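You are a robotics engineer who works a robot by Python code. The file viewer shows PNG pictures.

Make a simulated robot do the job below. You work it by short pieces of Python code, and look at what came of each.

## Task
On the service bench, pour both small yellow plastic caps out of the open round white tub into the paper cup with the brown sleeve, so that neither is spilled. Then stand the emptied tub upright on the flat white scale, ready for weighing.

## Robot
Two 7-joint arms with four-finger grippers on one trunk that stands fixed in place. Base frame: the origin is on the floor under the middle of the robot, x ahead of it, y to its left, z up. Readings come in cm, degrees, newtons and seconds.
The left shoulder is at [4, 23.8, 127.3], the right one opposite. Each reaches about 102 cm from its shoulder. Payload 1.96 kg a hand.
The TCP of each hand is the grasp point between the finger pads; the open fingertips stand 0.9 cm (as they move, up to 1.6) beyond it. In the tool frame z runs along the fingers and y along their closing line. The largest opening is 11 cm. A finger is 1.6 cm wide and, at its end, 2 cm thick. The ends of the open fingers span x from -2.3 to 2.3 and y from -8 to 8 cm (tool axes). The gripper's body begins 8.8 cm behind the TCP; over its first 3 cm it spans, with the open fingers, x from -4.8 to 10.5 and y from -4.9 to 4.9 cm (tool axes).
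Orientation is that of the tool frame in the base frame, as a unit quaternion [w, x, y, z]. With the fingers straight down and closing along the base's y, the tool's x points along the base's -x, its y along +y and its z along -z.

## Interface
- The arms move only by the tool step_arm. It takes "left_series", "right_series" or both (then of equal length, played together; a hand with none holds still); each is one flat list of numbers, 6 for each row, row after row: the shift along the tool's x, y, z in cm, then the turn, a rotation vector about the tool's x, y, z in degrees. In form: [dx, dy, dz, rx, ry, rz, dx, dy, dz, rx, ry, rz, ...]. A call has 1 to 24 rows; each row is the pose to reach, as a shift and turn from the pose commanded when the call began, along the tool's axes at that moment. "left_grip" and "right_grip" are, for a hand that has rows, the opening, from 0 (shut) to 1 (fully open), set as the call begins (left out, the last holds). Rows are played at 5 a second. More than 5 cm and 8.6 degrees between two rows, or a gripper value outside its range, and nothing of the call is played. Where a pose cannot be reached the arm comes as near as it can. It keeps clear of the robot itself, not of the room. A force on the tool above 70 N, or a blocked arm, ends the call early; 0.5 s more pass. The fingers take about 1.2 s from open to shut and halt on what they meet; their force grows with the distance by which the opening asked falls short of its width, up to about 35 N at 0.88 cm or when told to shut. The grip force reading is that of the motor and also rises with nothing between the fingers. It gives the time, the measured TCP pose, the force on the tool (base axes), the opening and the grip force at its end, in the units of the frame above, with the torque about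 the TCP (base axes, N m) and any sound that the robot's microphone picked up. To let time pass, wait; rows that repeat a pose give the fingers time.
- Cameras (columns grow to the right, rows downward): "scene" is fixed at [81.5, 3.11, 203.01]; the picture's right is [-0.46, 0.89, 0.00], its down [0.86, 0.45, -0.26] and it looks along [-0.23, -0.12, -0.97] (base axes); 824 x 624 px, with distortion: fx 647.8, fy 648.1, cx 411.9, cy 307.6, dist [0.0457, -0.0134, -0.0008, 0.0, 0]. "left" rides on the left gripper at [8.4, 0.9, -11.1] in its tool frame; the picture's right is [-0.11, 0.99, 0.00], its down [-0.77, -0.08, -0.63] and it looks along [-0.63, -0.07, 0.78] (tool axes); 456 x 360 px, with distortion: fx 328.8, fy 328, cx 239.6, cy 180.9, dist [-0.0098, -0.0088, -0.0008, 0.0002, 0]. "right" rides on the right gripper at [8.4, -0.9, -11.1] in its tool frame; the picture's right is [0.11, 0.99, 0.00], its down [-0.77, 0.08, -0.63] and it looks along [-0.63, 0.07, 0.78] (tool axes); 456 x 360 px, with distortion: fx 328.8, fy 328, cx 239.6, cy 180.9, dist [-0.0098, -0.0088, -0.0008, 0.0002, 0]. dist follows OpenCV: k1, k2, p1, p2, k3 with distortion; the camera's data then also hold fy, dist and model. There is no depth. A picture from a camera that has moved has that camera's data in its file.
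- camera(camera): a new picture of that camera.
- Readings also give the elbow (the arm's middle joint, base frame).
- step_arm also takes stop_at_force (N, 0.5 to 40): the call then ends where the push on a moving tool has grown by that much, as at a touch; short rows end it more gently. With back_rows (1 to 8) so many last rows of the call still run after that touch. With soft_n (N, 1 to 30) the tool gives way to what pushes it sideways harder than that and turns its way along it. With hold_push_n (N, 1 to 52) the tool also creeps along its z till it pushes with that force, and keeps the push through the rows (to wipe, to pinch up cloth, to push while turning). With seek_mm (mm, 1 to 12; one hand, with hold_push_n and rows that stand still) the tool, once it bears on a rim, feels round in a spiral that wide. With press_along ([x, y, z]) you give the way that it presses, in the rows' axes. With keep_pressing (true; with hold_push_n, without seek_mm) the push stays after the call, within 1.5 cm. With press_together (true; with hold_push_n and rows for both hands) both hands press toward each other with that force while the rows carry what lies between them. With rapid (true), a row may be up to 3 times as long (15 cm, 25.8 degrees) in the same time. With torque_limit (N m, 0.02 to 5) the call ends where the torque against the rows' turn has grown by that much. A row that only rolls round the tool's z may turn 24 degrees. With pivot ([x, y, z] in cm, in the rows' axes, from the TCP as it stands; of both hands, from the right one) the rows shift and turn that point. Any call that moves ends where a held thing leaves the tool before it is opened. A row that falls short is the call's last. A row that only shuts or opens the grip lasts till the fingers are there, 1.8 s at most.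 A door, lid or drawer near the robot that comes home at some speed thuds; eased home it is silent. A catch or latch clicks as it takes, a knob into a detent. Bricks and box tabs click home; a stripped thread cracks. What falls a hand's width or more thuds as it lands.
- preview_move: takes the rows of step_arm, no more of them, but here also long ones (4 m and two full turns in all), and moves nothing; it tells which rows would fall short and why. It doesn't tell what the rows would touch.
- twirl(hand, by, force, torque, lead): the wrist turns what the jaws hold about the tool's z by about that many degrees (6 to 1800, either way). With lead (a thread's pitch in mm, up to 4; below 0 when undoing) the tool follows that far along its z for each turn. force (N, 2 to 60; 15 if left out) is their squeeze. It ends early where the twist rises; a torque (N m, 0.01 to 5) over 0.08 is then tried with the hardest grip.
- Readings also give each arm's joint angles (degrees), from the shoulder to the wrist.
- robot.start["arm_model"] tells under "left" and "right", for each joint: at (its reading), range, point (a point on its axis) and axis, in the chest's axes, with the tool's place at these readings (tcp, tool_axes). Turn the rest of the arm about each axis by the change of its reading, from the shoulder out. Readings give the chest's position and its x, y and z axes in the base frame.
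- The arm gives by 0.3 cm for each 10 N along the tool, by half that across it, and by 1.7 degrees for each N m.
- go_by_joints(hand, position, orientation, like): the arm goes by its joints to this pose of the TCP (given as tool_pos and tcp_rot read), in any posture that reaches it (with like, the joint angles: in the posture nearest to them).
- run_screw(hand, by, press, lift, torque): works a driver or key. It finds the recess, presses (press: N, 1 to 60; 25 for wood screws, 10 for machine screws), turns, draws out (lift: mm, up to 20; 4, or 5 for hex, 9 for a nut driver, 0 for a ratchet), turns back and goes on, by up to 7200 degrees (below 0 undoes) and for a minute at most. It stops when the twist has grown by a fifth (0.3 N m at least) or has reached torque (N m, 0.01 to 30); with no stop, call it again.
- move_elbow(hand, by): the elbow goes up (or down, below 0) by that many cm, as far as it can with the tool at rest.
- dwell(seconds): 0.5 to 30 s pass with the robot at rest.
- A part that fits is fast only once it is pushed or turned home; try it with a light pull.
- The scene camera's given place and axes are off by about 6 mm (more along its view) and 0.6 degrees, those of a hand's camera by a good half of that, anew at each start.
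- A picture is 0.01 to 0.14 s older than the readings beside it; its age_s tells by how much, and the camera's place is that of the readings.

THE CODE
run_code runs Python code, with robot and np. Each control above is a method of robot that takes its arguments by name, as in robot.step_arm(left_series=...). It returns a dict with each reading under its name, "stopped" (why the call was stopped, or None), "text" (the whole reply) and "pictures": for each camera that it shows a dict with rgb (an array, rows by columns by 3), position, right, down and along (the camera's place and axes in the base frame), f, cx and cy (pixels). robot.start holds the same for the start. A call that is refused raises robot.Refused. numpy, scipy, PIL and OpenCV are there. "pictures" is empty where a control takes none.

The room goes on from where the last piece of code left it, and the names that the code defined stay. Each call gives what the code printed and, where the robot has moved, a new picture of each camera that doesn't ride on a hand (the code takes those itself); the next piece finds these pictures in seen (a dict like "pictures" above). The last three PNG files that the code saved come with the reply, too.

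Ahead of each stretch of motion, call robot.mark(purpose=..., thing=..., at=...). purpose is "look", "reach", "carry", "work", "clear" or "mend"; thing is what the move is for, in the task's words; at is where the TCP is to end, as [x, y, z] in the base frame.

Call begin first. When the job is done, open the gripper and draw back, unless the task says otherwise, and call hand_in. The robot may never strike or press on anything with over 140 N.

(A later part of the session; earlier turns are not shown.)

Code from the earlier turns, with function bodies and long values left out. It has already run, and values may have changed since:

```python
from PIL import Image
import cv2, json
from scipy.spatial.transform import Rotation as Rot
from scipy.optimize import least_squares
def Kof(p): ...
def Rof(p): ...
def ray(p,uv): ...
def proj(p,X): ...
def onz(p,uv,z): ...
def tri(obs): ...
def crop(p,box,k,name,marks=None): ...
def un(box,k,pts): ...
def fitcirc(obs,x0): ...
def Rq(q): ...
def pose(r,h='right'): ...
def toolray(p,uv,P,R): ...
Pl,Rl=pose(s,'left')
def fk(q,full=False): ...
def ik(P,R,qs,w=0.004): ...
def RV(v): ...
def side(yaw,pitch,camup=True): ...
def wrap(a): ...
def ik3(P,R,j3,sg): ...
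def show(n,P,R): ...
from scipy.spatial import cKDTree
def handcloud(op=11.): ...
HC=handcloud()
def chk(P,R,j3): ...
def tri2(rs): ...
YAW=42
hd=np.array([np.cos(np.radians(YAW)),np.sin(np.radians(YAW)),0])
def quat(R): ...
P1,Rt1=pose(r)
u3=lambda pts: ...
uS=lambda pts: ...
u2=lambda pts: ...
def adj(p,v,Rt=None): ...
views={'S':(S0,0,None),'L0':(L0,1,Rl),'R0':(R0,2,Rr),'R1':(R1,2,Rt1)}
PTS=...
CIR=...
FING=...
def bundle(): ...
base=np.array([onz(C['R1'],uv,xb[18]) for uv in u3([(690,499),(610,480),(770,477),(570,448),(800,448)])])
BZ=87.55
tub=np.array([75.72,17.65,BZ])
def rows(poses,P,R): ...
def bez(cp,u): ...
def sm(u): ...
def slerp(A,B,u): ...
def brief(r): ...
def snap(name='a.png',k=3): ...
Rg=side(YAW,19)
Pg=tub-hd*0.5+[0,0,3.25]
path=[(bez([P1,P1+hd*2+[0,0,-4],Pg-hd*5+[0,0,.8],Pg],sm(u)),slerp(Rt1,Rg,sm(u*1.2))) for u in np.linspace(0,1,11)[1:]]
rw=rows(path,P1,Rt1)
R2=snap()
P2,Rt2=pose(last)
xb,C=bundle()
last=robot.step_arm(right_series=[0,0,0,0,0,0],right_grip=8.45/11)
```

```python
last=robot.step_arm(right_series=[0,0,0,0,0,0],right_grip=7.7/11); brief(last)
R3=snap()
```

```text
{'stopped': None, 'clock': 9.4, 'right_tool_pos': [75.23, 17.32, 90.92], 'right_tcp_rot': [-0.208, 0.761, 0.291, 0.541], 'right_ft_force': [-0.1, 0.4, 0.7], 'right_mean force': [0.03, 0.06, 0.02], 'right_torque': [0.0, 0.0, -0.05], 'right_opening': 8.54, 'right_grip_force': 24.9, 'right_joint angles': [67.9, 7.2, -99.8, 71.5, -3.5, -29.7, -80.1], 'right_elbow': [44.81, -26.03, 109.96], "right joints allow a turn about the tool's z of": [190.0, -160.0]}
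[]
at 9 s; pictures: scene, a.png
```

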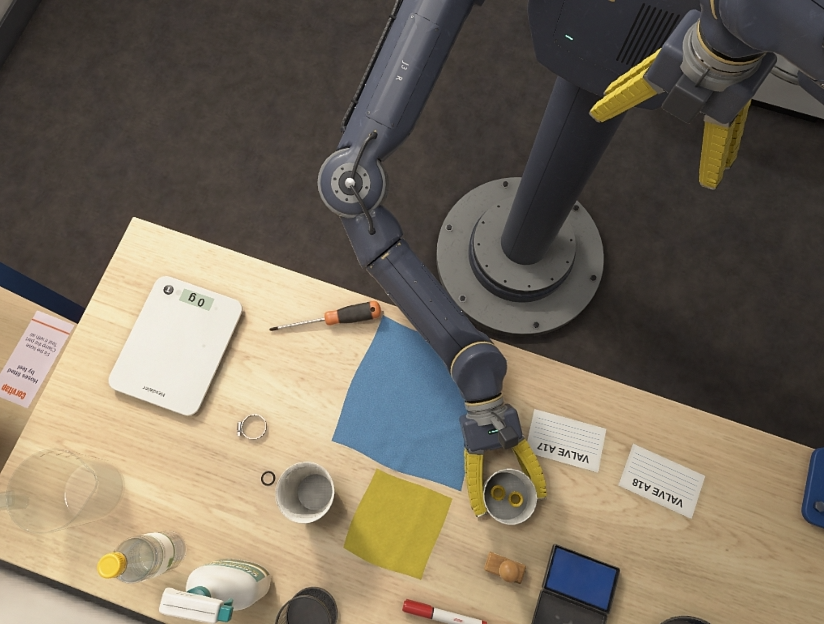

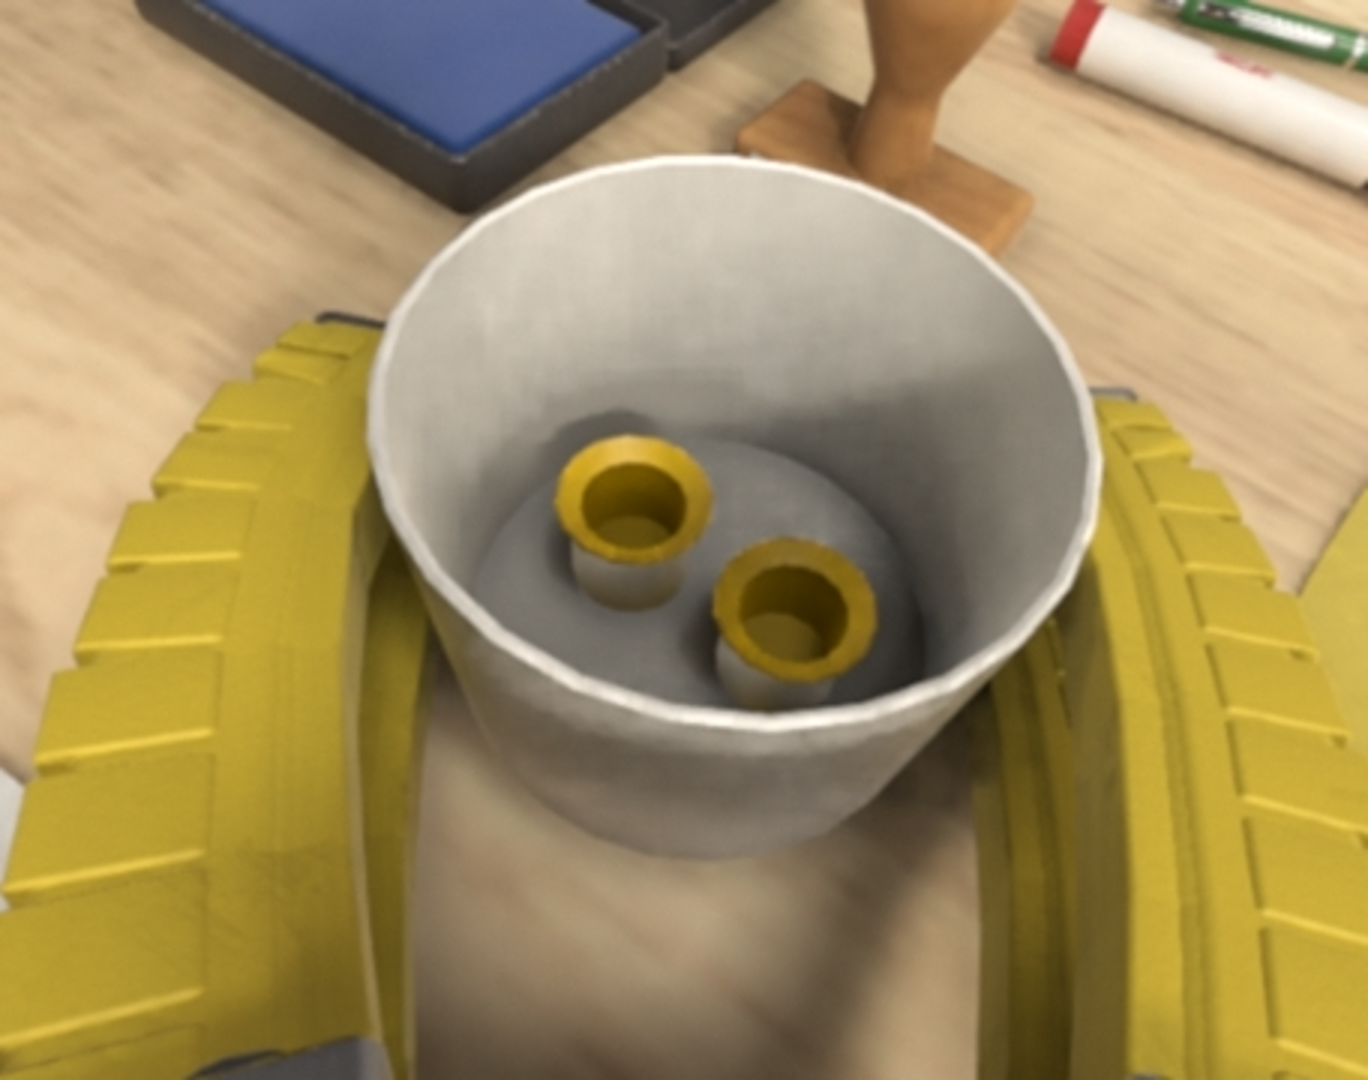

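```python
P3,Rt3=pose(last); BZ=87.57; cup=np.array([89.7,-11.38,98.85])
Tb=Rt3.T@(np.array([75.55,17.55,BZ+.07])-P3)
hx=Rt3.T@hd; hz=Rt3.T@np.array([0,0,1.]); hy=np.cross(hz,hx); Hm=np.array([hx,hy,hz]).T   # tub axes in tool frame
ang=np.radians(np.arange(0,360,6))
def ring(r_,z): return np.c_[r_*np.cos(ang),r_*np.sin(ang),np.full(len(ang),z)]
TUB=np.vstack([ring(4+.3*z/6.05,z) for z in np.linspace(0,6.05,13)])@Hm.T+Tb
fp=[]
for z in np.linspace(-8.8,1.7,22):
    yi=np.interp(z,[-8.8,-5,-2,0,1.7],[2.4,3.8,4.35,4.3,4.0])
    for x in np.linspace(-2.4,2.4,7):
        for y in (yi,yi+1.1,yi+2.3): fp+=[(x,y,z),(x,-y,z)]
HAND=np.vstack([fp,HC[HC[:,2]<=-8.8]])
CUP=np.vstack([ring(3.1+1.45*z/11.3,z) for z in np.linspace(0,11.3,20)])+[cup[0],cup[1],BZ]; tc=cKDTree(CUP)
def pourR(t,beta,psi):
    e=np.array([np.cos(np.radians(-beta)),np.sin(np.radians(-beta)),0]); a=np.cross([0,0,1],e)
    R=RV(a*t)@Hm.T; yw=np.degrees(np.arctan2(R[1,2],R[0,2])); Z=RV([0,0,psi-yw])
    return Z@R,Z@e,Tb+Hm@(e*4.25+[0,0,6.05])
def pour(t,beta,psi,d,h):
    R,e,lip=pourR(t,beta,psi); return cup-e*d+[0,0,h]-R@lip,R
for beta in (45,55):
    q=np.array(last['right_joint angles'])
    for t,psi,d,h in ((0,10,7,4),(30,4,4.5,4.5),(60,0,2.5,3),(75,0,1.8,2.3),(90,3,1.5,1.7),(105,7,1.5,1.2),(120,12,1.4,1),(135,17,1.2,1)):
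        P,R=pour(t,beta,psi,d,h); q,e=ik(P,R,q)
        print(beta,t,P,R[:,2],'e',pourR(t,beta,psi)[1][:2],'clr tub %.1f hand %.1f'%(tc.query(TUB@R.T+P)[0].min(),tc.query(HAND@R.T+P)[0].min()),'minz %.0f'%(HAND@R.T+P)[:,2].min(),q.round(0),round(e,2))
```

```text
45 0 [ 80.09  -4.96 100.08] [ 0.93  0.16 -0.33] e [ 0.82 -0.57] clr tub 2.6 hand 2.5 minz 96 [ 71.  24. -91.  91.  18. -67. -74.] 0.0
45 30 [ 83.74  -3.56 103.23] [ 0.78  0.05 -0.62] e [ 0.59 -0.81] clr tub 2.4 hand 2.1 minz 98 [ 75.  16. -80.  78.  51. -78. -66.] 0.0
45 60 [ 88.92  -4.24 104.41] [ 0.67 -0.   -0.74] e [ 0.08 -1.  ] clr tub 1.7 hand 0.9 minz 99 [ 76.   7. -69.  56.  60. -81. -42.] 0.0
45 75 [ 90.65  -5.8  104.84] [ 0.68 -0.   -0.73] e [-0.21 -0.98] clr tub 1.6 hand 0.5 minz 99 [ 75.   6. -65.  52.  57. -79. -25.] 0.0
45 90 [ 91.15  -7.36 105.11] [ 0.74  0.04 -0.67] e [-0.39 -0.92] clr tub 1.8 hand 0.4 minz 99 [ 72.   9. -60.  57.  51. -75.  -9.] 0.0
45 105 [ 90.95  -8.65 105.17] [ 0.82  0.1  -0.56] e [-0.49 -0.87] clr tub 2.0 hand 0.3 minz 99 [ 67.  13. -56.  65.  42. -68.   3.] 0.0
45 120 [ 90.27  -9.95 105.18] [ 0.89  0.19 -0.41] e [-0.51 -0.86] clr tub 2.4 hand 0.3 minz 99 [ 60.  16. -51.  71.  32. -56.  10.] 0.0
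45 135 [ 89.45 -11.31 105.03] [ 0.93  0.28 -0.24] e [-0.49 -0.87] clr tub 2.4 hand 0.7 minz 96 [ 53.  18. -45.  75.  24. -40.  12.] 0.0
55 0 [ 81.35  -3.46 100.08] [ 0.93  0.16 -0.33] e [ 0.71 -0.71] clr tub 2.6 hand 1.6 minz 96 [ 71.  22. -91.  87.  18. -66. -75.] 0.0
55 30 [ 85.21  -2.68 103.21] [ 0.83  0.06 -0.56] e [ 0.43 -0.9 ] clr tub 2.4 hand 1.2 minz 98 [ 73.  15. -78.  76.  43. -75. -63.] 0.0
55 60 [ 89.52  -4.22 104.37] [ 0.77 -0.   -0.63] e [-0.02 -1.  ] clr tub 1.7 hand 0.2 minz 98 [ 72.   8. -67.  61.  47. -76. -39.] 0.0
55 75 [ 90.67  -5.81 104.79] [ 0.79  0.   -0.61] e [-0.22 -0.97] clr tub 1.6 hand 0.1 minz 99 [ 70.   8. -62.  60.  43. -75. -24.] 0.0
55 90 [ 90.88  -7.27 105.06] [ 0.84  0.04 -0.54] e [-0.34 -0.94] clr tub 1.8 hand 0.2 minz 99 [ 66.  11. -57.  64.  37. -70. -11.] 0.0
55 105 [ 90.63  -8.5  105.12] [ 0.89  0.11 -0.44] e [-0.4  -0.92] clr tub 2.0 hand 0.2 minz 98 [ 61.  13. -52.  69.  29. -62.  -2.] 0.0
55 120 [ 90.05  -9.85 105.14] [ 0.93  0.2  -0.31] e [-0.4  -0.92] clr tub 2.4 hand 0.3 minz 98 [ 55.  15. -46.  73.  22. -50.   3.] 0.0
55 135 [ 89.41 -11.3  105.  ] [ 0.95  0.29 -0.15] e [-0.37 -0.93] clr tub 2.4 hand 0.5 minz 95 [ 50.  17. -41.  74.  16. -34.   6.] 0.0
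at 9 s; pictures: none, as the robot has not moved
```

```python
BETA=42
def pp(t):
    psi=np.interp(t,[0,60,90,135],[12,6,8,20]); d=np.interp(t,[0,30,60,80,110,135],[8,5.5,3,1.9,1.7,1.3]); h=np.interp(t,[0,30,60,75,90,105,120,135],[4.5,4.5,3.5,2.9,2.4,2.0,1.7,1.4])
    return pour(t,BETA,psi,d,h)
def check(path,q,P,R,pr=True):
    for p,r_ in path:
        q,e=ik(p,r_,q); st=np.linalg.norm(p-P); an=np.degrees(Rot.from_matrix(R.T@r_).magnitude()); P,R=p,r_
        print(p,'tilt %.0f'%np.degrees(np.arccos(np.clip((R@hz)[2],-1,1))),'step %.1f %.1f'%(st,an),'clr %.1f %.1f'%(tc.query(TUB@R.T+P)[0].min(),tc.query(HAND@R.T+P)[0].min()),'minz %.1f'%(np.vstack([HAND,TUB])@R.T+P)[:,2].min(),q.round(0),round(e,2))
P60,R60=pp(60)
carry=[]
for u in np.linspace(0,1,23)[1:]:
    w=sm(u); t=60*sm((u-.42)/.58); psi=YAW+(6-YAW)*sm((u-.08)/.72)
    carry.append((bez([P3,P3+[0,0,13],P60+[-5,8,0.5],P60],w),pourR(t,BETA,psi)[0]))
q=np.array(last['right_joint angles']); check(carry,q,P3,Rt3)
print()
pourp=[pp(t) for t in range(68,136,8)]; check(pourp,np.array([76,7,-69,56,60,-81,-42.]),P60,R60)
print(robot.preview_move(right_series=rows(carry[1::2]+pourp+[pp(135)],P3,Rt3))['text'])
```

```text
[75.23 17.32 91.15] tilt 0 step 0.2 0.0 clr 23.8 21.1 minz 87.5 [  68.    7. -100.   72.   -3.  -30.  -80.] 0.0
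[75.24 17.3  91.81] tilt 0 step 0.7 0.0 clr 23.7 21.0 minz 88.2 [  69.    8. -100.   73.   -2.  -31.  -80.] 0.0
[75.29 17.22 92.81] tilt 0 step 1.0 0.6 clr 23.5 20.8 minz 89.2 [  70.    8. -100.   74.   -0.  -32.  -80.] 0.0
[75.4  17.03 94.06] tilt 0 step 1.3 1.3 clr 23.1 20.5 minz 90.4 [  71.    8. -101.   76.    3.  -35.  -80.] 0.0
[75.6  16.68 95.47] tilt 0 step 1.5 1.9 clr 22.6 20.1 minz 91.8 [  72.    8. -100.   77.    6.  -39.  -80.] 0.0
[75.93 16.11 96.95] tilt 0 step 1.6 2.5 clr 21.9 19.4 minz 93.3 [  73.    9. -100.   79.    9.  -43.  -79.] 0.0
[76.4  15.3  98.41] tilt 0 step 1.7 2.9 clr 21.1 18.5 minz 94.8 [ 74.   9. -99.  81.  12. -47. -79.] 0.0
[77.02 14.24 99.78] tilt 0 step 1.8 3.1 clr 19.9 17.4 minz 96.1 [ 75.   9. -98.  82.  15. -51. -78.] 0.0
[ 77.78  12.93 101.02] tilt 0 step 2.0 3.3 clr 18.4 15.9 minz 97.4 [ 76.  10. -97.  83.  17. -55. -77.] 0.0
[ 78.68  11.4  102.1 ] tilt 1 step 2.1 3.6 clr 16.7 14.3 minz 98.5 [ 76.  10. -96.  83.  20. -59. -77.] 0.0
[ 79.67   9.7  102.98] tilt 3 step 2.2 4.7 clr 14.8 12.6 minz 99.5 [ 77.  11. -95.  83.  25. -62. -76.] 0.0
[ 80.74   7.9  103.68] tilt 7 step 2.2 6.0 clr 13.0 10.8 minz 99.9 [ 78.  11. -93.  82.  32. -65. -75.] 0.0
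[ 81.84   6.04 104.21] tilt 13 step 2.2 7.2 clr 11.1 9.0 minz 100.1 [ 79.  11. -92.  80.  39. -68. -74.] 0.0
[ 82.92   4.22 104.57] tilt 19 step 2.2 8.2 clr 9.3 7.3 minz 100.1 [ 80.  12. -90.  78.  46. -70. -73.] 0.0
[ 83.97   2.47 104.81] tilt 26 step 2.0 8.9 clr 7.6 5.8 minz 100.0 [ 80.  11. -87.  74.  53. -72. -71.] 0.0
[ 84.93   0.88 104.94] tilt 33 step 1.9 9.4 clr 6.1 4.5 minz 99.8 [ 81.  11. -85.  71.  58. -74. -68.] 0.0
[ 85.78  -0.53 104.99] tilt 40 step 1.6 9.4 clr 4.9 3.5 minz 99.7 [ 81.  11. -82.  67.  63. -75. -64.] 0.0
[ 86.51  -1.72 105.  ] tilt 46 step 1.4 8.9 clr 3.9 2.8 minz 99.6 [ 81.  10. -80.  64.  66. -76. -60.] 0.0
[ 87.09  -2.66 104.98] tilt 52 step 1.1 8.1 clr 3.2 2.3 minz 99.4 [ 80.  10. -79.  61.  69. -77. -56.] 0.0
[ 87.51  -3.35 104.95] tilt 56 step 0.8 6.7 clr 2.7 1.9 minz 99.4 [ 80.  10. -77.  59.  70. -77. -51.] 0.0
[ 87.78  -3.77 104.93] tilt 59 step 0.5 4.5 clr 2.4 1.7 minz 99.3 [ 80.  10. -77.  58.  70. -77. -48.] 0.0
[ 87.87  -3.91 104.92] tilt 60 step 0.2 1.6 clr 2.3 1.7 minz 99.3 [ 80.  10. -76.  58.  70. -77. -47.] 0.0

[ 89.13  -4.56 105.23] tilt 68 step 1.5 12.2 clr 2.3 1.5 minz 99.7 [ 77.   7. -65.  54.  65. -80. -41.] 0.0
[ 90.1   -5.48 105.48] tilt 76 step 1.4 12.0 clr 2.3 1.2 minz 100.1 [ 76.   7. -63.  53.  63. -78. -32.] 0.0
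[ 90.73  -6.37 105.71] tilt 84 step 1.1 11.4 clr 2.4 1.1 minz 99.9 [ 75.   8. -61.  54.  60. -76. -22.] 0.0
[ 91.04  -7.15 105.86] tilt 92 step 0.9 10.2 clr 2.5 1.0 minz 99.8 [ 73.  10. -59.  57.  56. -74. -13.] 0.0
[ 91.03  -7.92 105.96] tilt 100 step 0.8 8.9 clr 2.6 0.9 minz 99.8 [ 70.  12. -57.  61.  52. -70.  -6.] 0.0
[ 90.83  -8.66 105.99] tilt 108 step 0.8 8.4 clr 2.8 0.9 minz 99.8 [ 67.  14. -55.  65.  47. -65.  -1.] 0.0
[ 90.5   -9.44 105.95] tilt 116 step 0.8 8.2 clr 2.9 1.0 minz 99.8 [ 63.  16. -52.  69.  42. -59.   3.] 0.0
[ 90.1  -10.21 105.81] tilt 124 step 0.9 8.0 clr 2.9 1.0 minz 98.9 [ 59.  18. -49.  72.  37. -52.   6.] 0.0
[ 89.67 -10.96 105.56] tilt 132 step 0.9 8.0 clr 2.7 1.1 minz 97.2 [ 56.  19. -46.  74.  33. -43.   7.] 0.0
every row is in reach
at 9 s; pictures: scene
```

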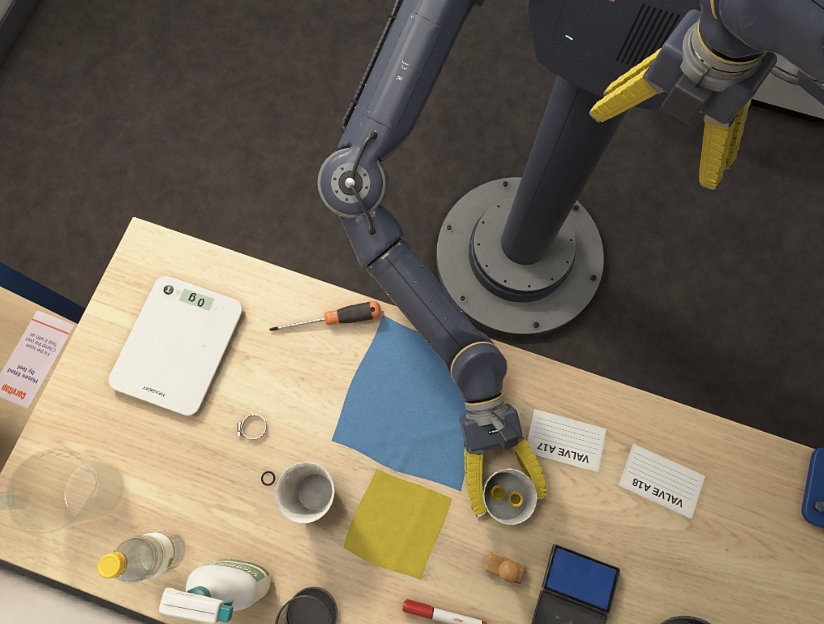

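```python
def pp(t):
    psi=np.interp(t,[0,45,70,90,135],[10,2,4,8,20]); d=np.interp(t,[0,30,60,80,110,135],[8,5.5,3,1.9,1.7,1.3]); h=np.interp(t,[0,30,60,75,90,105,120,135],[4.5,4.5,3.5,2.9,2.4,2.0,1.7,1.4])
    return pour(t,BETA,psi,d,h)
P45,R45=pp(45)
carry=[]
for u in np.linspace(0,1,22)[1:]:
    w=sm(u); t=45*sm((u-.42)/.58); psi=YAW+(2-YAW)*sm((u-.08)/.8)
    carry.append((bez([P3,P3+[0,0,13],P45+[-4,8,0.5],P45],w),pourR(t,BETA,psi)[0]))
print(max(np.degrees(Rot.from_matrix(a[1].T@b[1]).magnitude()) for a,b in zip(carry,carry[1:])),min(tc.query(np.vstack([HAND,TUB])@R.T+P)[0].min() for P,R in carry))
robot.mark(purpose='carry',thing='open round white tub',at=P45.tolist())
last=robot.step_arm(right_series=rows(carry,P3,Rt3)); brief(last); print(P45,quat(R45))
R4=snap()
S4=robot.camera(camera='scene')['pictures']['scene']; crop(S4,(250,400,450,560),6,'b.png')
```

```text
7.660153053815473 2.234743352148718
{'stopped': None, 'clock': 13.9, 'right_tool_pos': [85.69, -2.87, 104.1], 'right_tcp_rot': [-0.142, 0.87, -0.33, 0.338], 'right_ft_force': [-0.9, 0.6, 0.3], 'right_torque': [-0.01, 0.03, 0.0], 'right_opening': 8.6, 'right_grip_force': 26.5, 'right_joint angles': [78.4, 11.3, -78.2, 66.9, 63.4, -81.0, -55.7], 'right_elbow': [47.52, -29.51, 119.16], "right joints allow a turn about the tool's z of": [270.0, -120.0]}
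[]
[ 85.54  -2.9  104.12] [-0.14319650439876783, 0.8686519830524876, -0.33131204316257096, 0.33936827123701047]
at 14 s; pictures: scene, a.png, b.png
```

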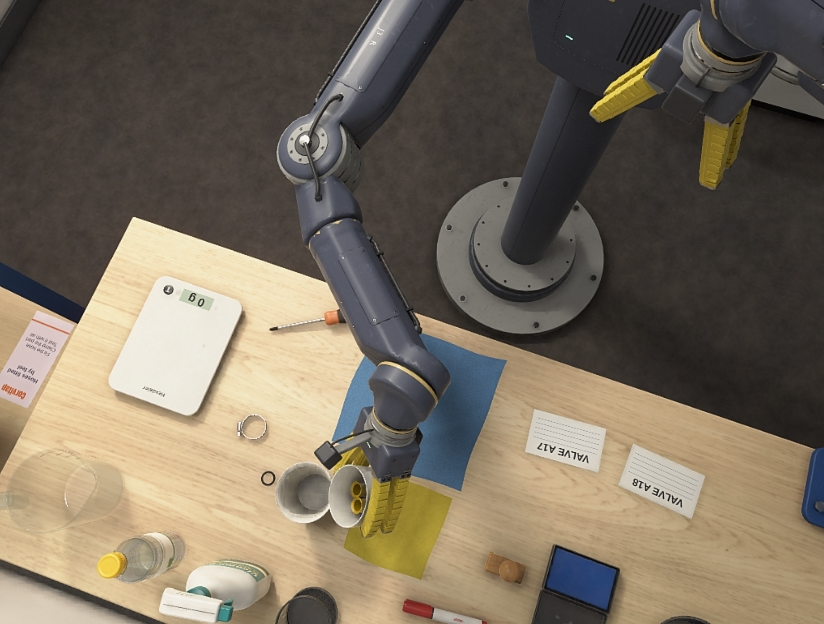

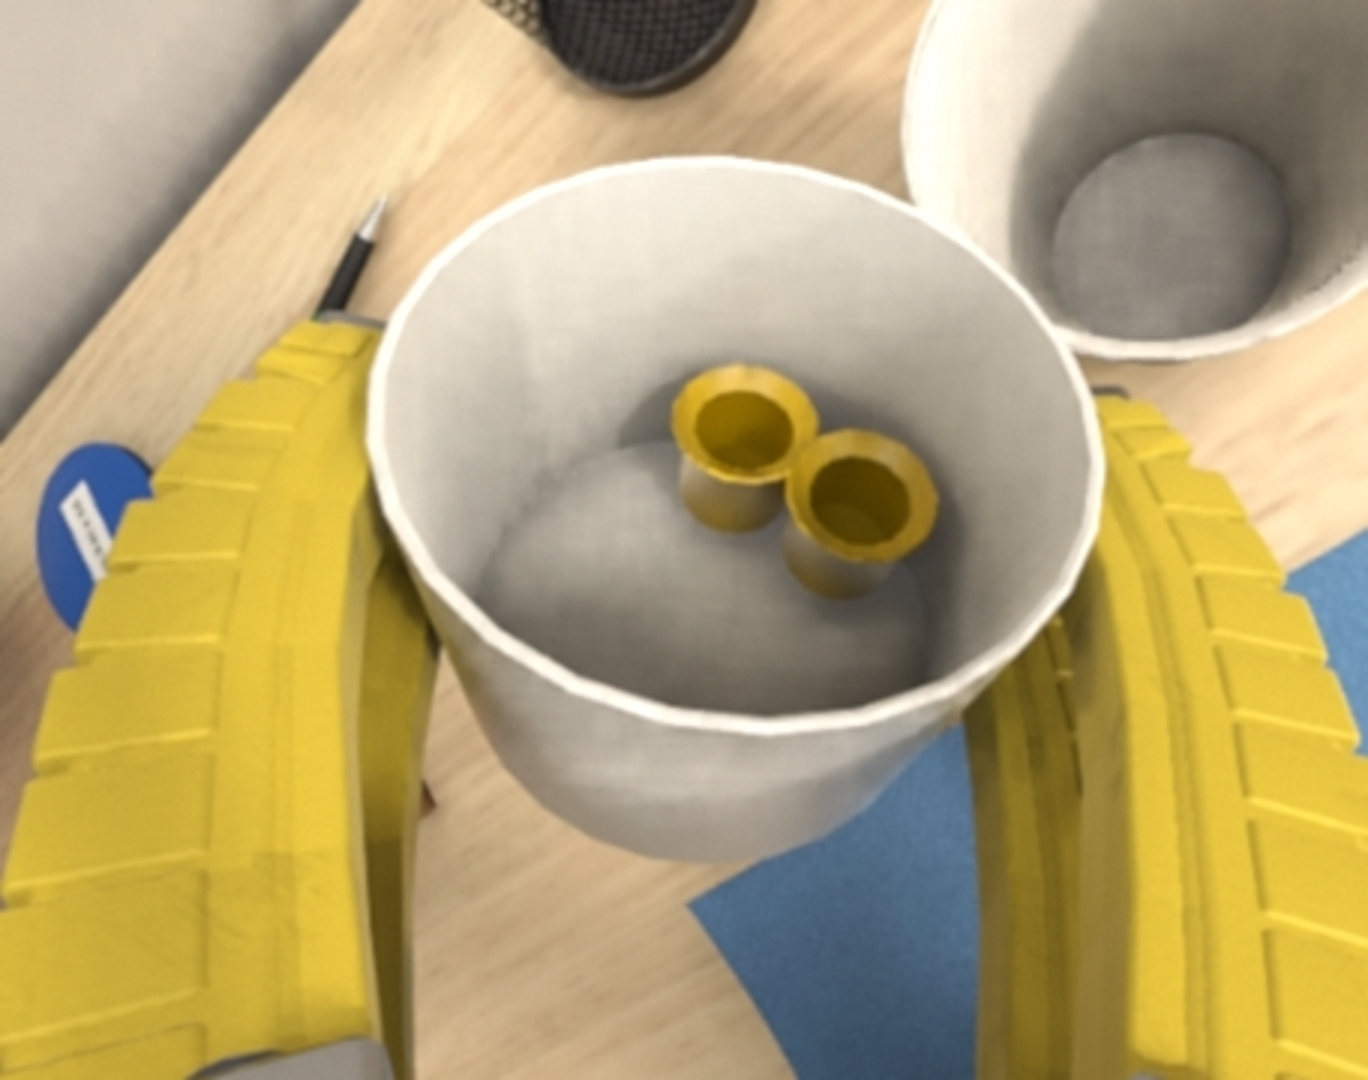

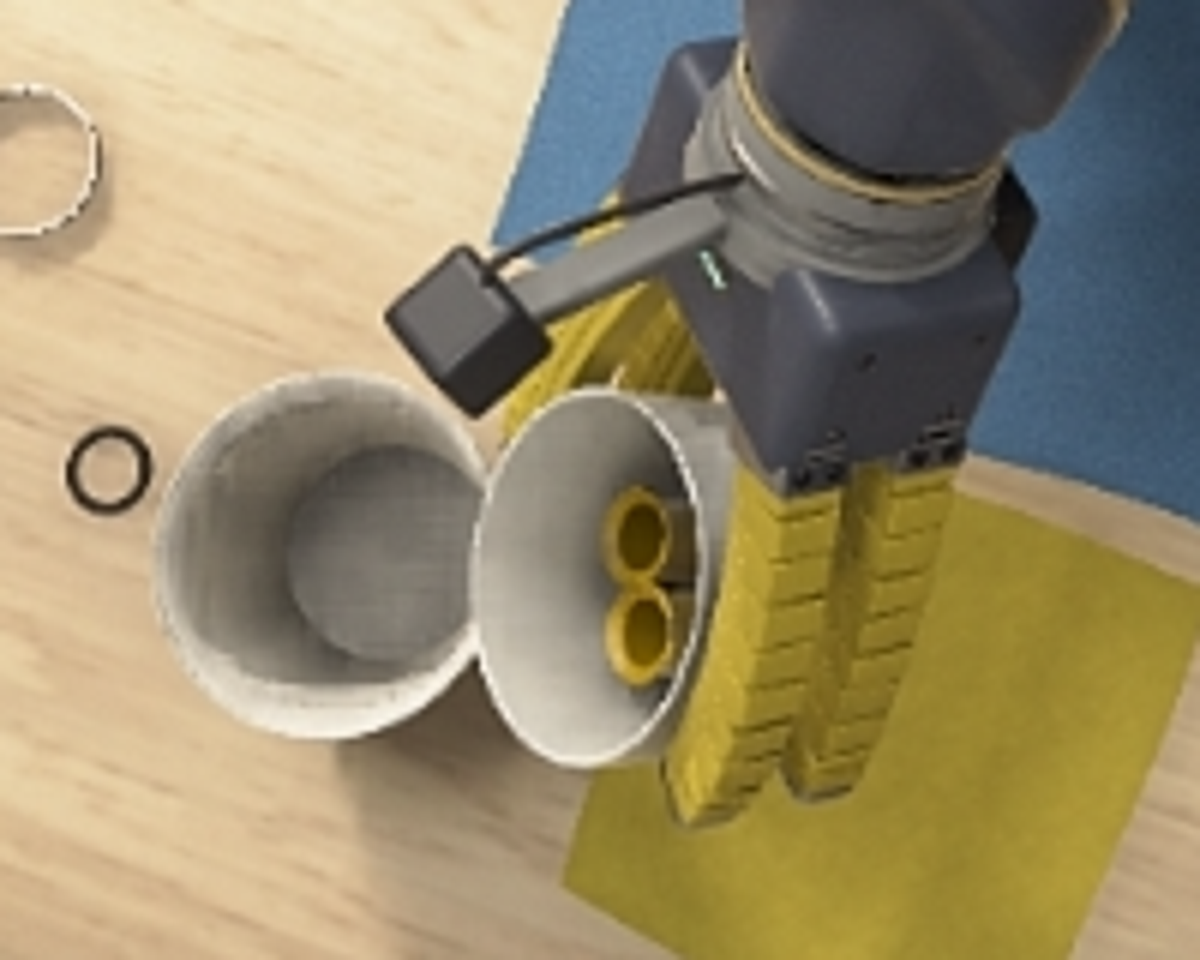

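```python
P4,Rt4=pose(last)
C4=adj(R4,xb[12:18],Rt4)
rim=ring(4.3,6.05)@Hm.T+Tb
mk=np.vstack([rim@Rt4.T+P4,ring(4.54,0)+cup,ring(2.75,.6)+[cup[0],cup[1],BZ]])
def over(p,box,k,name,uvs):
    a=np.array(Image.fromarray(p['rgb']).crop(box).resize(((box[2]-box[0])*k,(box[3]-box[1])*k),Image.BICUBIC))
    for uv in uvs: cv2.circle(a,(int(round((uv[0]+.5-box[0])*k)),int(round((uv[1]+.5-box[1])*k))),3,(255,0,0),-1)
    Image.fromarray(a).save(name)
fo=np.array([(x,sg*(np.interp(z,[-8.8,-5,-2,0,1.7],[2.4,3.8,4.35,4.3,4.0])+2.3),z) for z in np.linspace(-8.8,1.7,12) for x in(2.4,-2.4) for sg in(1,-1)])@Rt4.T+P4
over(R4,(0,0,456,360),3,'a.png',proj(C4,np.vstack([mk,fo])))
over(S4,(250,400,450,560),6,'b.png',proj(C['S'],np.vstack([mk,fo])))
```

```text
at 14 s; pictures: a.png, b.png
```

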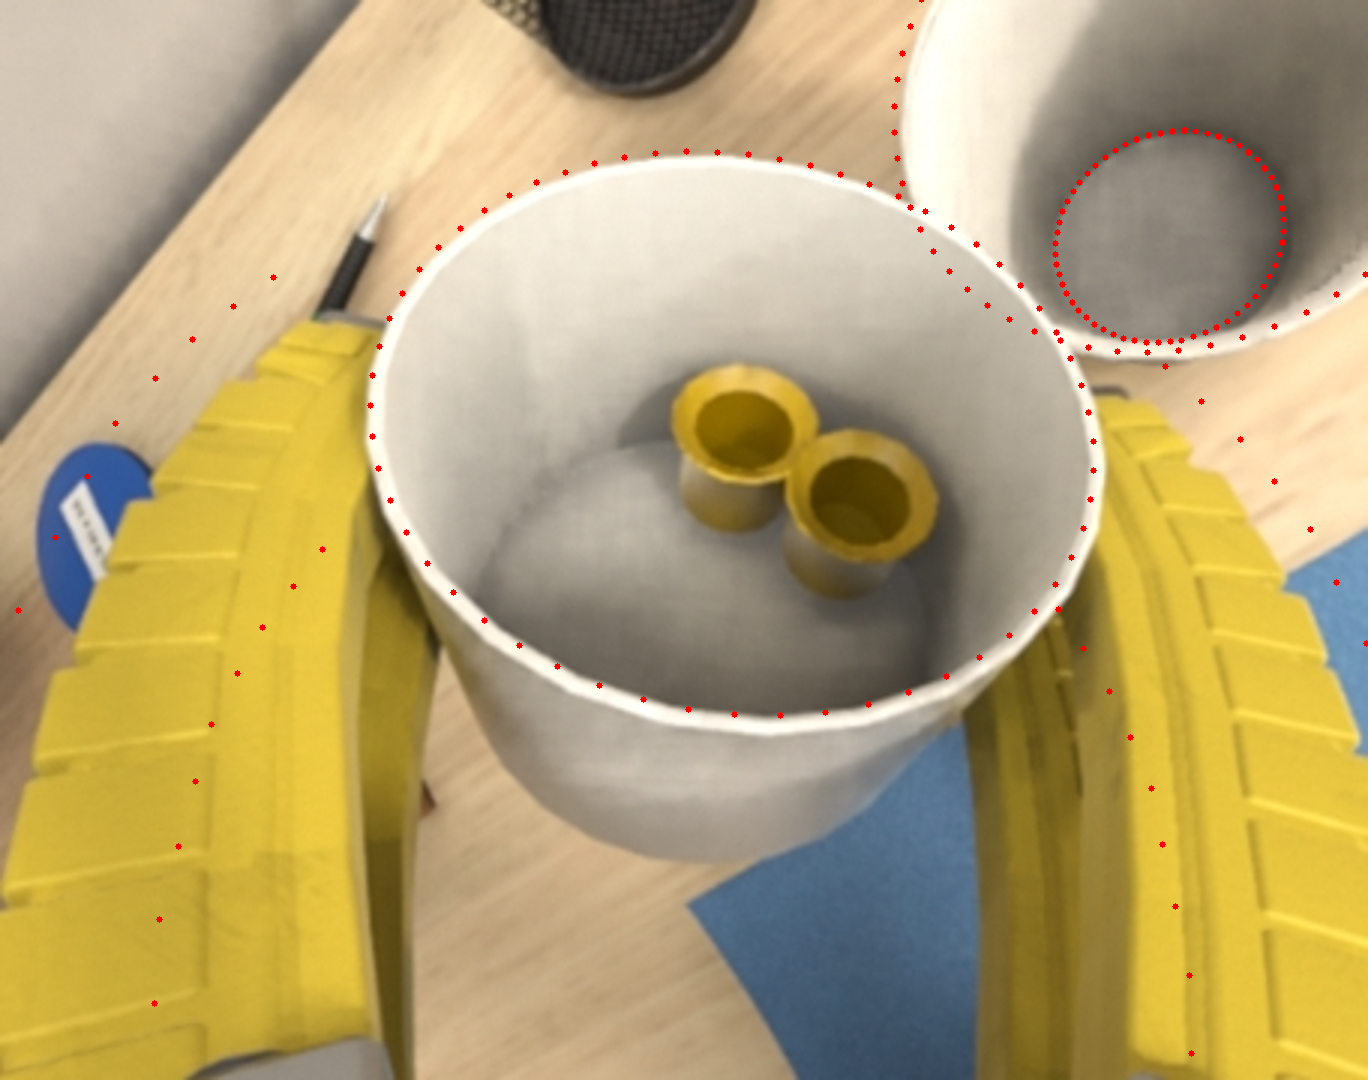

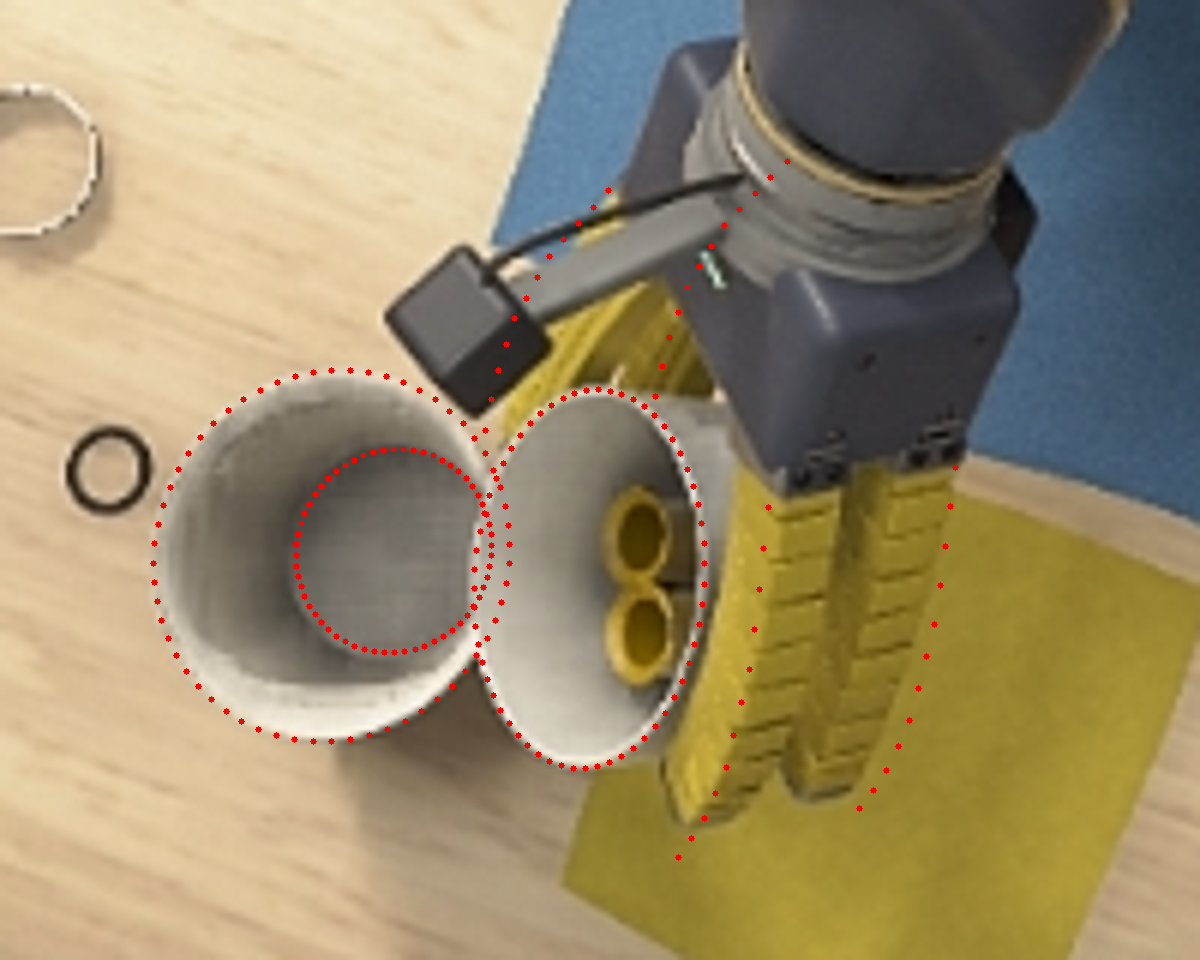

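```python
inc=np.array([2,3.7,4.8,5,5,5,5,5,4.7,4.3,3.8,3.4,3.1,3,3,3,3,3,3,3,2.8,2.5,2,1]); ts=45+np.cumsum(inc); print(ts)
pourp=[pp(t) for t in ts]
print(max(np.degrees(Rot.from_matrix(a[1].T@b[1]).magnitude()) for a,b in zip(pourp,pourp[1:])),min(tc.query(np.vstack([HAND,TUB])@R.T+P)[0].min() for P,R in pourp))
rw=rows(pourp,P4,Rt4); pv=robot.preview_move(right_series=rw)['text']; print(pv)
if 'every row' in pv:
    robot.mark(purpose='work',thing='pour both yellow plastic caps into the paper cup',at=pourp[-1][0].tolist())
    last=robot.step_arm(right_series=rw); brief(last); print(pourp[-1][0])
    R5=snap()
    S5=robot.camera(camera='scene')['pictures']['scene']; crop(S5,(230,400,430,560),6,'b.png')
```

```text
[ 47.   50.7  55.5  60.5  65.5  70.5  75.5  80.5  85.2  89.5  93.3  96.7  99.8 102.8 105.8 108.8 111.8 114.8 117.8 120.8 123.6 126.1 128.1 129.1]
7.592319240239429 0.9024025840337252
every row is in reach
{'stopped': None, 'clock': 19.0, 'right_tool_pos': [89.79, -10.78, 105.74], 'right_tcp_rot': [0.572, -0.358, 0.735, -0.075], 'right_ft_force': [0.5, -0.3, -0.7], 'right_torque': [0.02, -0.01, 0.02], 'right_opening': 8.6, 'right_grip_force': 26.4, 'right_joint angles': [59.8, 20.9, -53.8, 73.6, 33.7, -44.7, 12.8], 'right_elbow': [41.53, -36.85, 107.68], "right joints allow a turn about the tool's z of": [180.0, -290.0]}
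['heard: thud']
[ 89.82 -10.69 105.66]
at 19 s; pictures: scene, a.png, b.png
```

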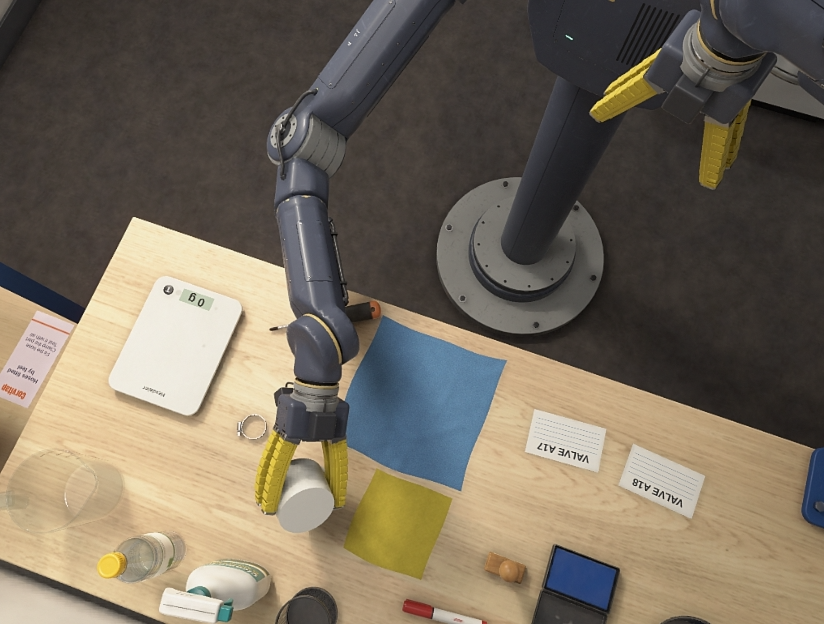

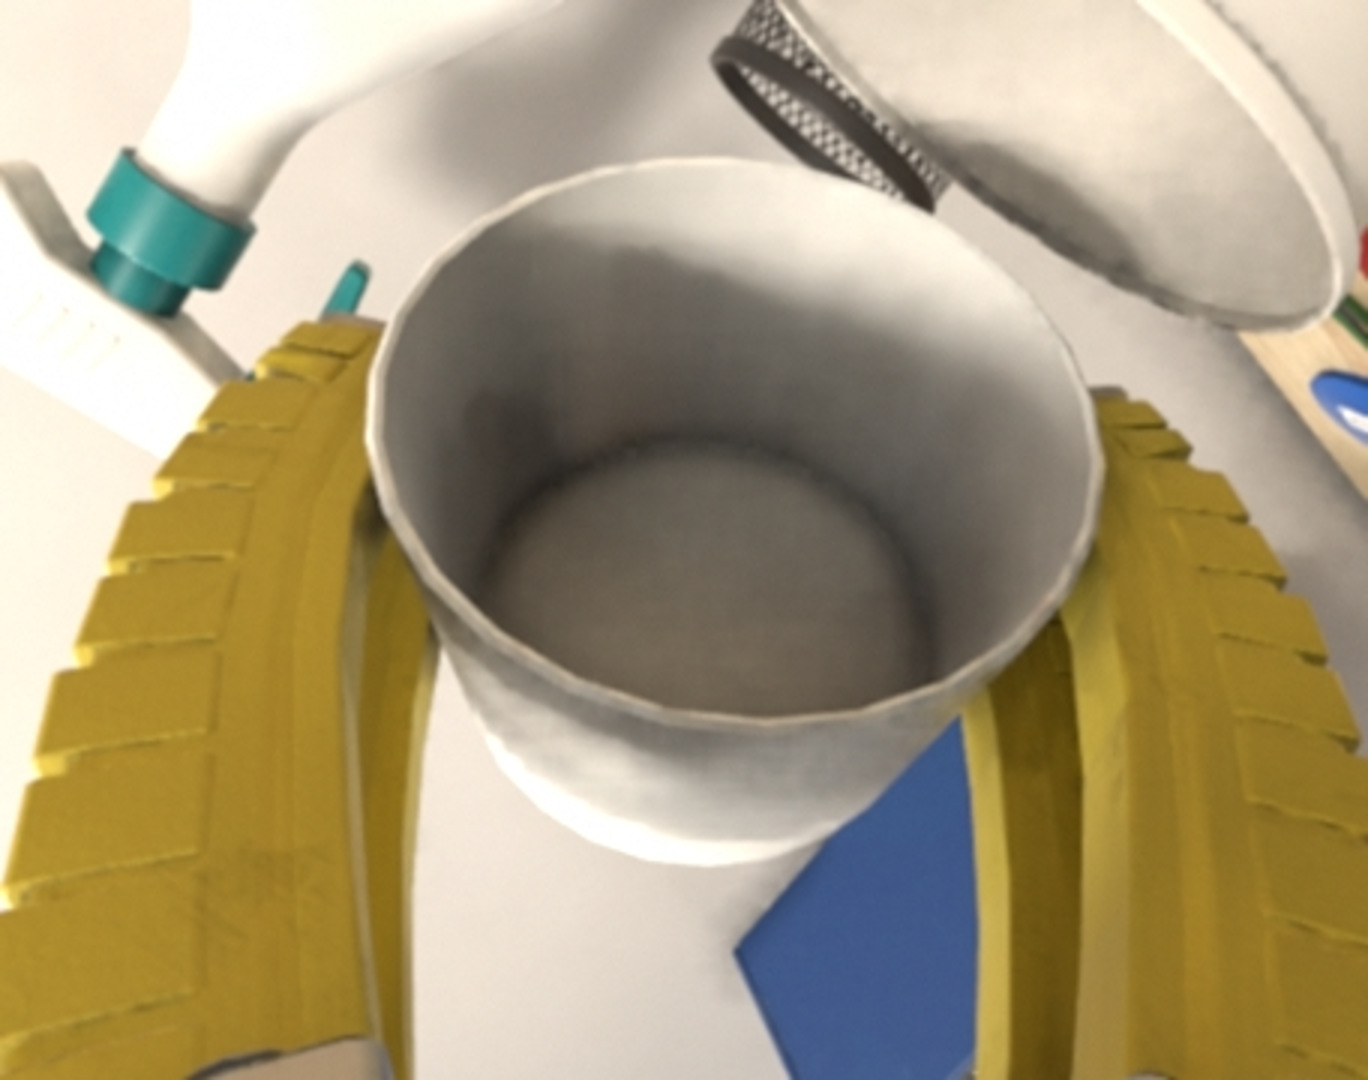

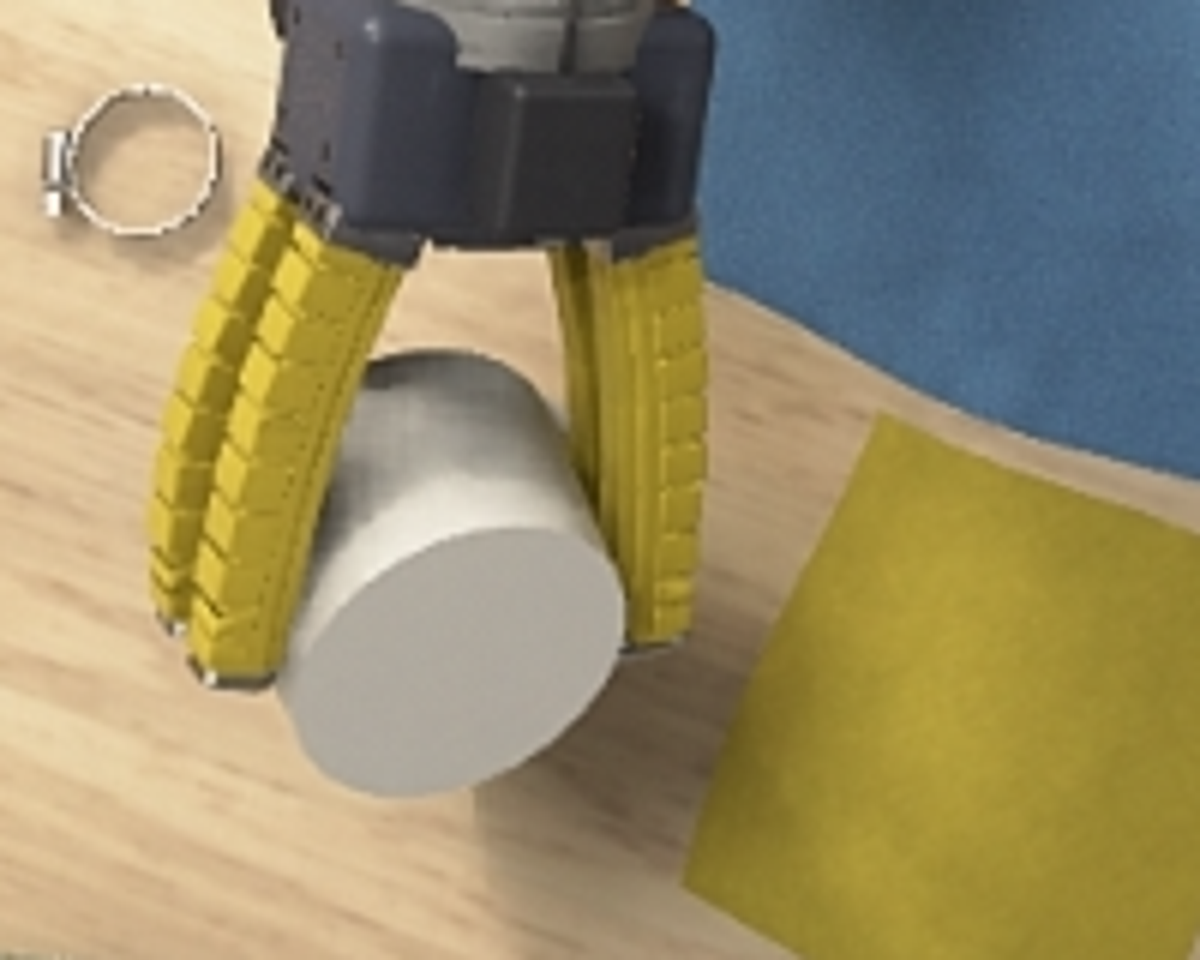

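```python
P5,Rt5=pose(last); SZ=89.65
sc=np.array([onz(C['S'],uv,SZ) for uv in un((90,255),5,[(355,108),(755,240),(515,797),(98,655)])]); print(sc,sc.mean(0))
spot=sc.mean(0)+[1.0,0.15,0]
YP=-10; Rp=RV([0,0,YP])@Hm.T; Pp=spot-Rp@Tb; Pab=Pp+[0,0,2.0]
def trap(n,a):
    v=np.minimum(np.minimum(np.arange(n)+.6,np.arange(n)[::-1]+.6),a); return np.cumsum(v)/v.sum()
wr=np.r_[trap(22,3),1,1]
path=[(bez([P5,P5+[-1,-2,7],Pab+[0,4,14],Pab],sm(u)),slerp(Rt5,Rp,w)) for u,w in zip(np.linspace(0,1,25)[1:],wr)]
check(path,np.array(last['right_joint angles']),P5,Rt5)
rw=rows(path,P5,Rt5); print(robot.preview_move(right_series=rw)['text'])
```

```text
[[ 69.6  -54.85  89.65]
 [ 67.25 -39.37  89.65]
 [ 88.07 -36.28  89.65]
 [ 90.45 -51.72  89.65]] [ 78.84 -45.55  89.65]
[ 89.77 -10.81 105.85] tilt 128 step 0.1 1.4 clr 3.0 1.2 minz 98.1 [ 60.  21. -54.  74.  34. -45.  12.] 0.0
[ 89.72 -10.93 106.14] tilt 125 step 0.3 3.8 clr 3.2 1.4 minz 98.7 [ 62.  22. -56.  74.  35. -46.  10.] 0.0
[ 89.62 -11.18 106.58] tilt 120 step 0.5 6.2 clr 3.6 1.9 minz 99.8 [ 63.  22. -59.  74.  37. -48.   6.] 0.0
[ 89.44 -11.64 107.12] tilt 113 step 0.7 7.2 clr 4.0 2.4 minz 100.5 [ 66.  23. -61.  75.  39. -51.   2.] 0.0
[ 89.16 -12.38 107.69] tilt 107 step 1.0 7.2 clr 4.2 2.7 minz 100.9 [ 68.  25. -64.  76.  41. -53.  -3.] 0.0
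[ 88.78 -13.46 108.23] tilt 100 step 1.3 7.2 clr 4.4 2.9 minz 101.4 [ 69.  26. -66.  77.  43. -55.  -7.] 0.0
[ 88.27 -14.93 108.69] tilt 94 step 1.6 7.2 clr 5.3 3.2 minz 102.0 [ 71.  28. -69.  79.  44. -57. -11.] 0.0
[ 87.64 -16.79 109.02] tilt 87 step 2.0 7.2 clr 5.8 4.0 minz 102.4 [ 73.  30. -71.  81.  45. -59. -16.] 0.0
[ 86.9  -19.03 109.16] tilt 80 step 2.4 7.2 clr 5.7 4.8 minz 102.8 [ 74.  33. -73.  83.  46. -60. -21.] 0.0
[ 86.07 -21.58 109.08] tilt 73 step 2.7 7.2 clr 6.7 7.0 minz 102.5 [ 75.  35. -75.  85.  46. -61. -26.] 0.0
[ 85.17 -24.36 108.77] tilt 66 step 2.9 7.2 clr 9.0 9.9 minz 102.1 [ 75.  38. -77.  87.  46. -61. -30.] 0.0
[ 84.25 -27.29 108.21] tilt 60 step 3.1 7.2 clr 11.6 12.9 minz 101.5 [ 76.  41. -79.  89.  45. -61. -35.] 0.0
[ 83.34 -30.23 107.4 ] tilt 53 step 3.2 7.2 clr 13.6 14.3 minz 100.8 [ 76.  44. -81.  91.  43. -60. -40.] 0.0
[ 82.48 -33.09 106.37] tilt 46 step 3.2 7.2 clr 15.2 15.2 minz 100.0 [ 76.  47. -83.  92.  40. -59. -45.] 0.0
[ 81.71 -35.75 105.14] tilt 39 step 3.0 7.2 clr 17.0 16.3 minz 99.0 [ 76.  49. -86.  92.  36. -57. -50.] 0.0
[ 81.04 -38.13 103.75] tilt 32 step 2.8 7.2 clr 18.9 17.6 minz 98.1 [ 75.  51. -87.  92.  32. -56. -54.] 0.0
[ 80.49 -40.16 102.27] tilt 25 step 2.6 7.2 clr 20.8 19.0 minz 97.1 [ 74.  53. -89.  92.  27. -54. -57.] 0.0
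[ 80.08 -41.82 100.74] tilt 18 step 2.3 7.2 clr 22.6 20.5 minz 96.1 [ 73.  54. -91.  91.  22. -53. -60.] 0.0
[ 79.79 -43.1   99.25] tilt 11 step 2.0 7.2 clr 24.3 21.9 minz 95.2 [ 72.  54. -93.  90.  17. -52. -62.] 0.0
[ 79.61 -44.02  97.87] tilt 5 step 1.7 6.2 clr 25.5 23.1 minz 94.2 [ 71.  54. -94.  89.  12. -52. -64.] 0.0
[ 79.52 -44.65  96.68] tilt 1 step 1.4 3.8 clr 26.0 23.7 minz 93.1 [ 70.  54. -95.  88.   8. -51. -65.] 0.0
[ 79.48 -45.03  95.74] tilt 0 step 1.0 1.4 clr 26.3 24.0 minz 92.1 [ 69.  53. -95.  87.   6. -51. -64.] 0.0
[ 79.47 -45.23  95.14] tilt 0 step 0.6 0.0 clr 26.5 24.2 minz 91.5 [ 69.  53. -95.  86.   5. -50. -64.] 0.0
[ 79.47 -45.29  94.93] tilt 0 step 0.2 0.0 clr 26.6 24.3 minz 91.3 [ 69.  53. -95.  86.   5. -50. -64.] 0.0
every row is in reach
at 19 s; pictures: scene
```

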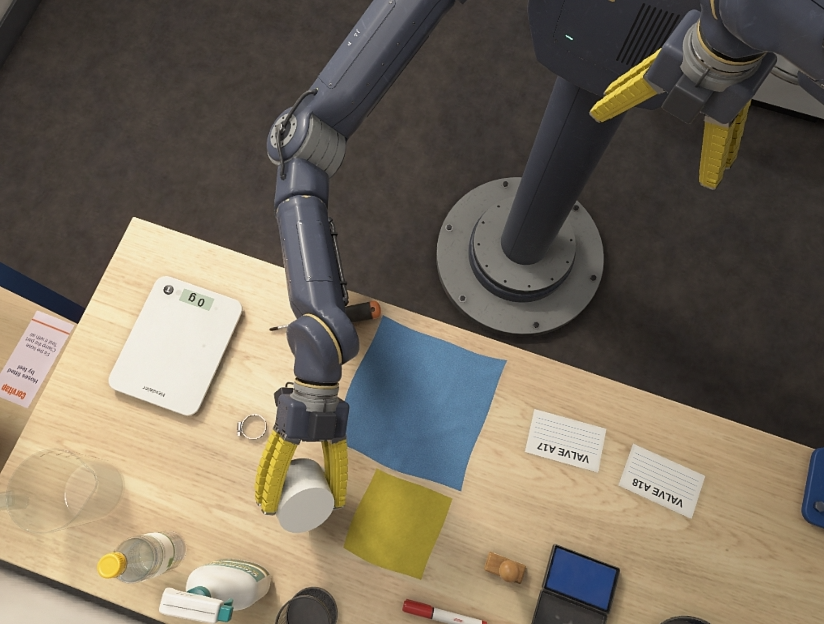

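```python
Pab=Pp+[0,0,1.5]
path=[(bez([P5,P5+[-1,-2,7],Pab+[0,4,14],Pab],sm(u)),slerp(Rt5,Rp,w)) for u,w in zip(np.linspace(0,1,25)[1:],wr)]
robot.mark(purpose='carry',thing='emptied tub',at=Pp.tolist())
last=robot.step_arm(right_series=rows(path,P5,Rt5)); brief(last); print(Pab,quat(Rp))
R6=snap()
S6=robot.camera(camera='scene')['pictures']['scene']; crop(S6,(260,450,350,540),10,'b.png')
```

```text
{'stopped': None, 'clock': 24.4, 'right_tool_pos': [79.25, -45.13, 94.41], 'right_tcp_rot': [0.051, 0.812, -0.074, 0.576], 'right_ft_force': [0.1, -0.4, 0.7], 'right_torque': [0.04, 0.02, 0.02], 'right_opening': 8.6, 'right_grip_force': 26.7, 'right_joint angles': [68.4, 53.0, -95.7, 86.1, 4.7, -50.7, -62.3], 'right_elbow': [31.26, -57.24, 116.0], "right joints allow a turn about the tool's z of": [360.0, -150.0]}
[]
[ 79.47 -45.29  94.43] [0.05021598150615987, 0.8116509532898211, -0.07206049146223821, 0.5775018361835036]
at 24 s; pictures: scene, a.png, b.png
```

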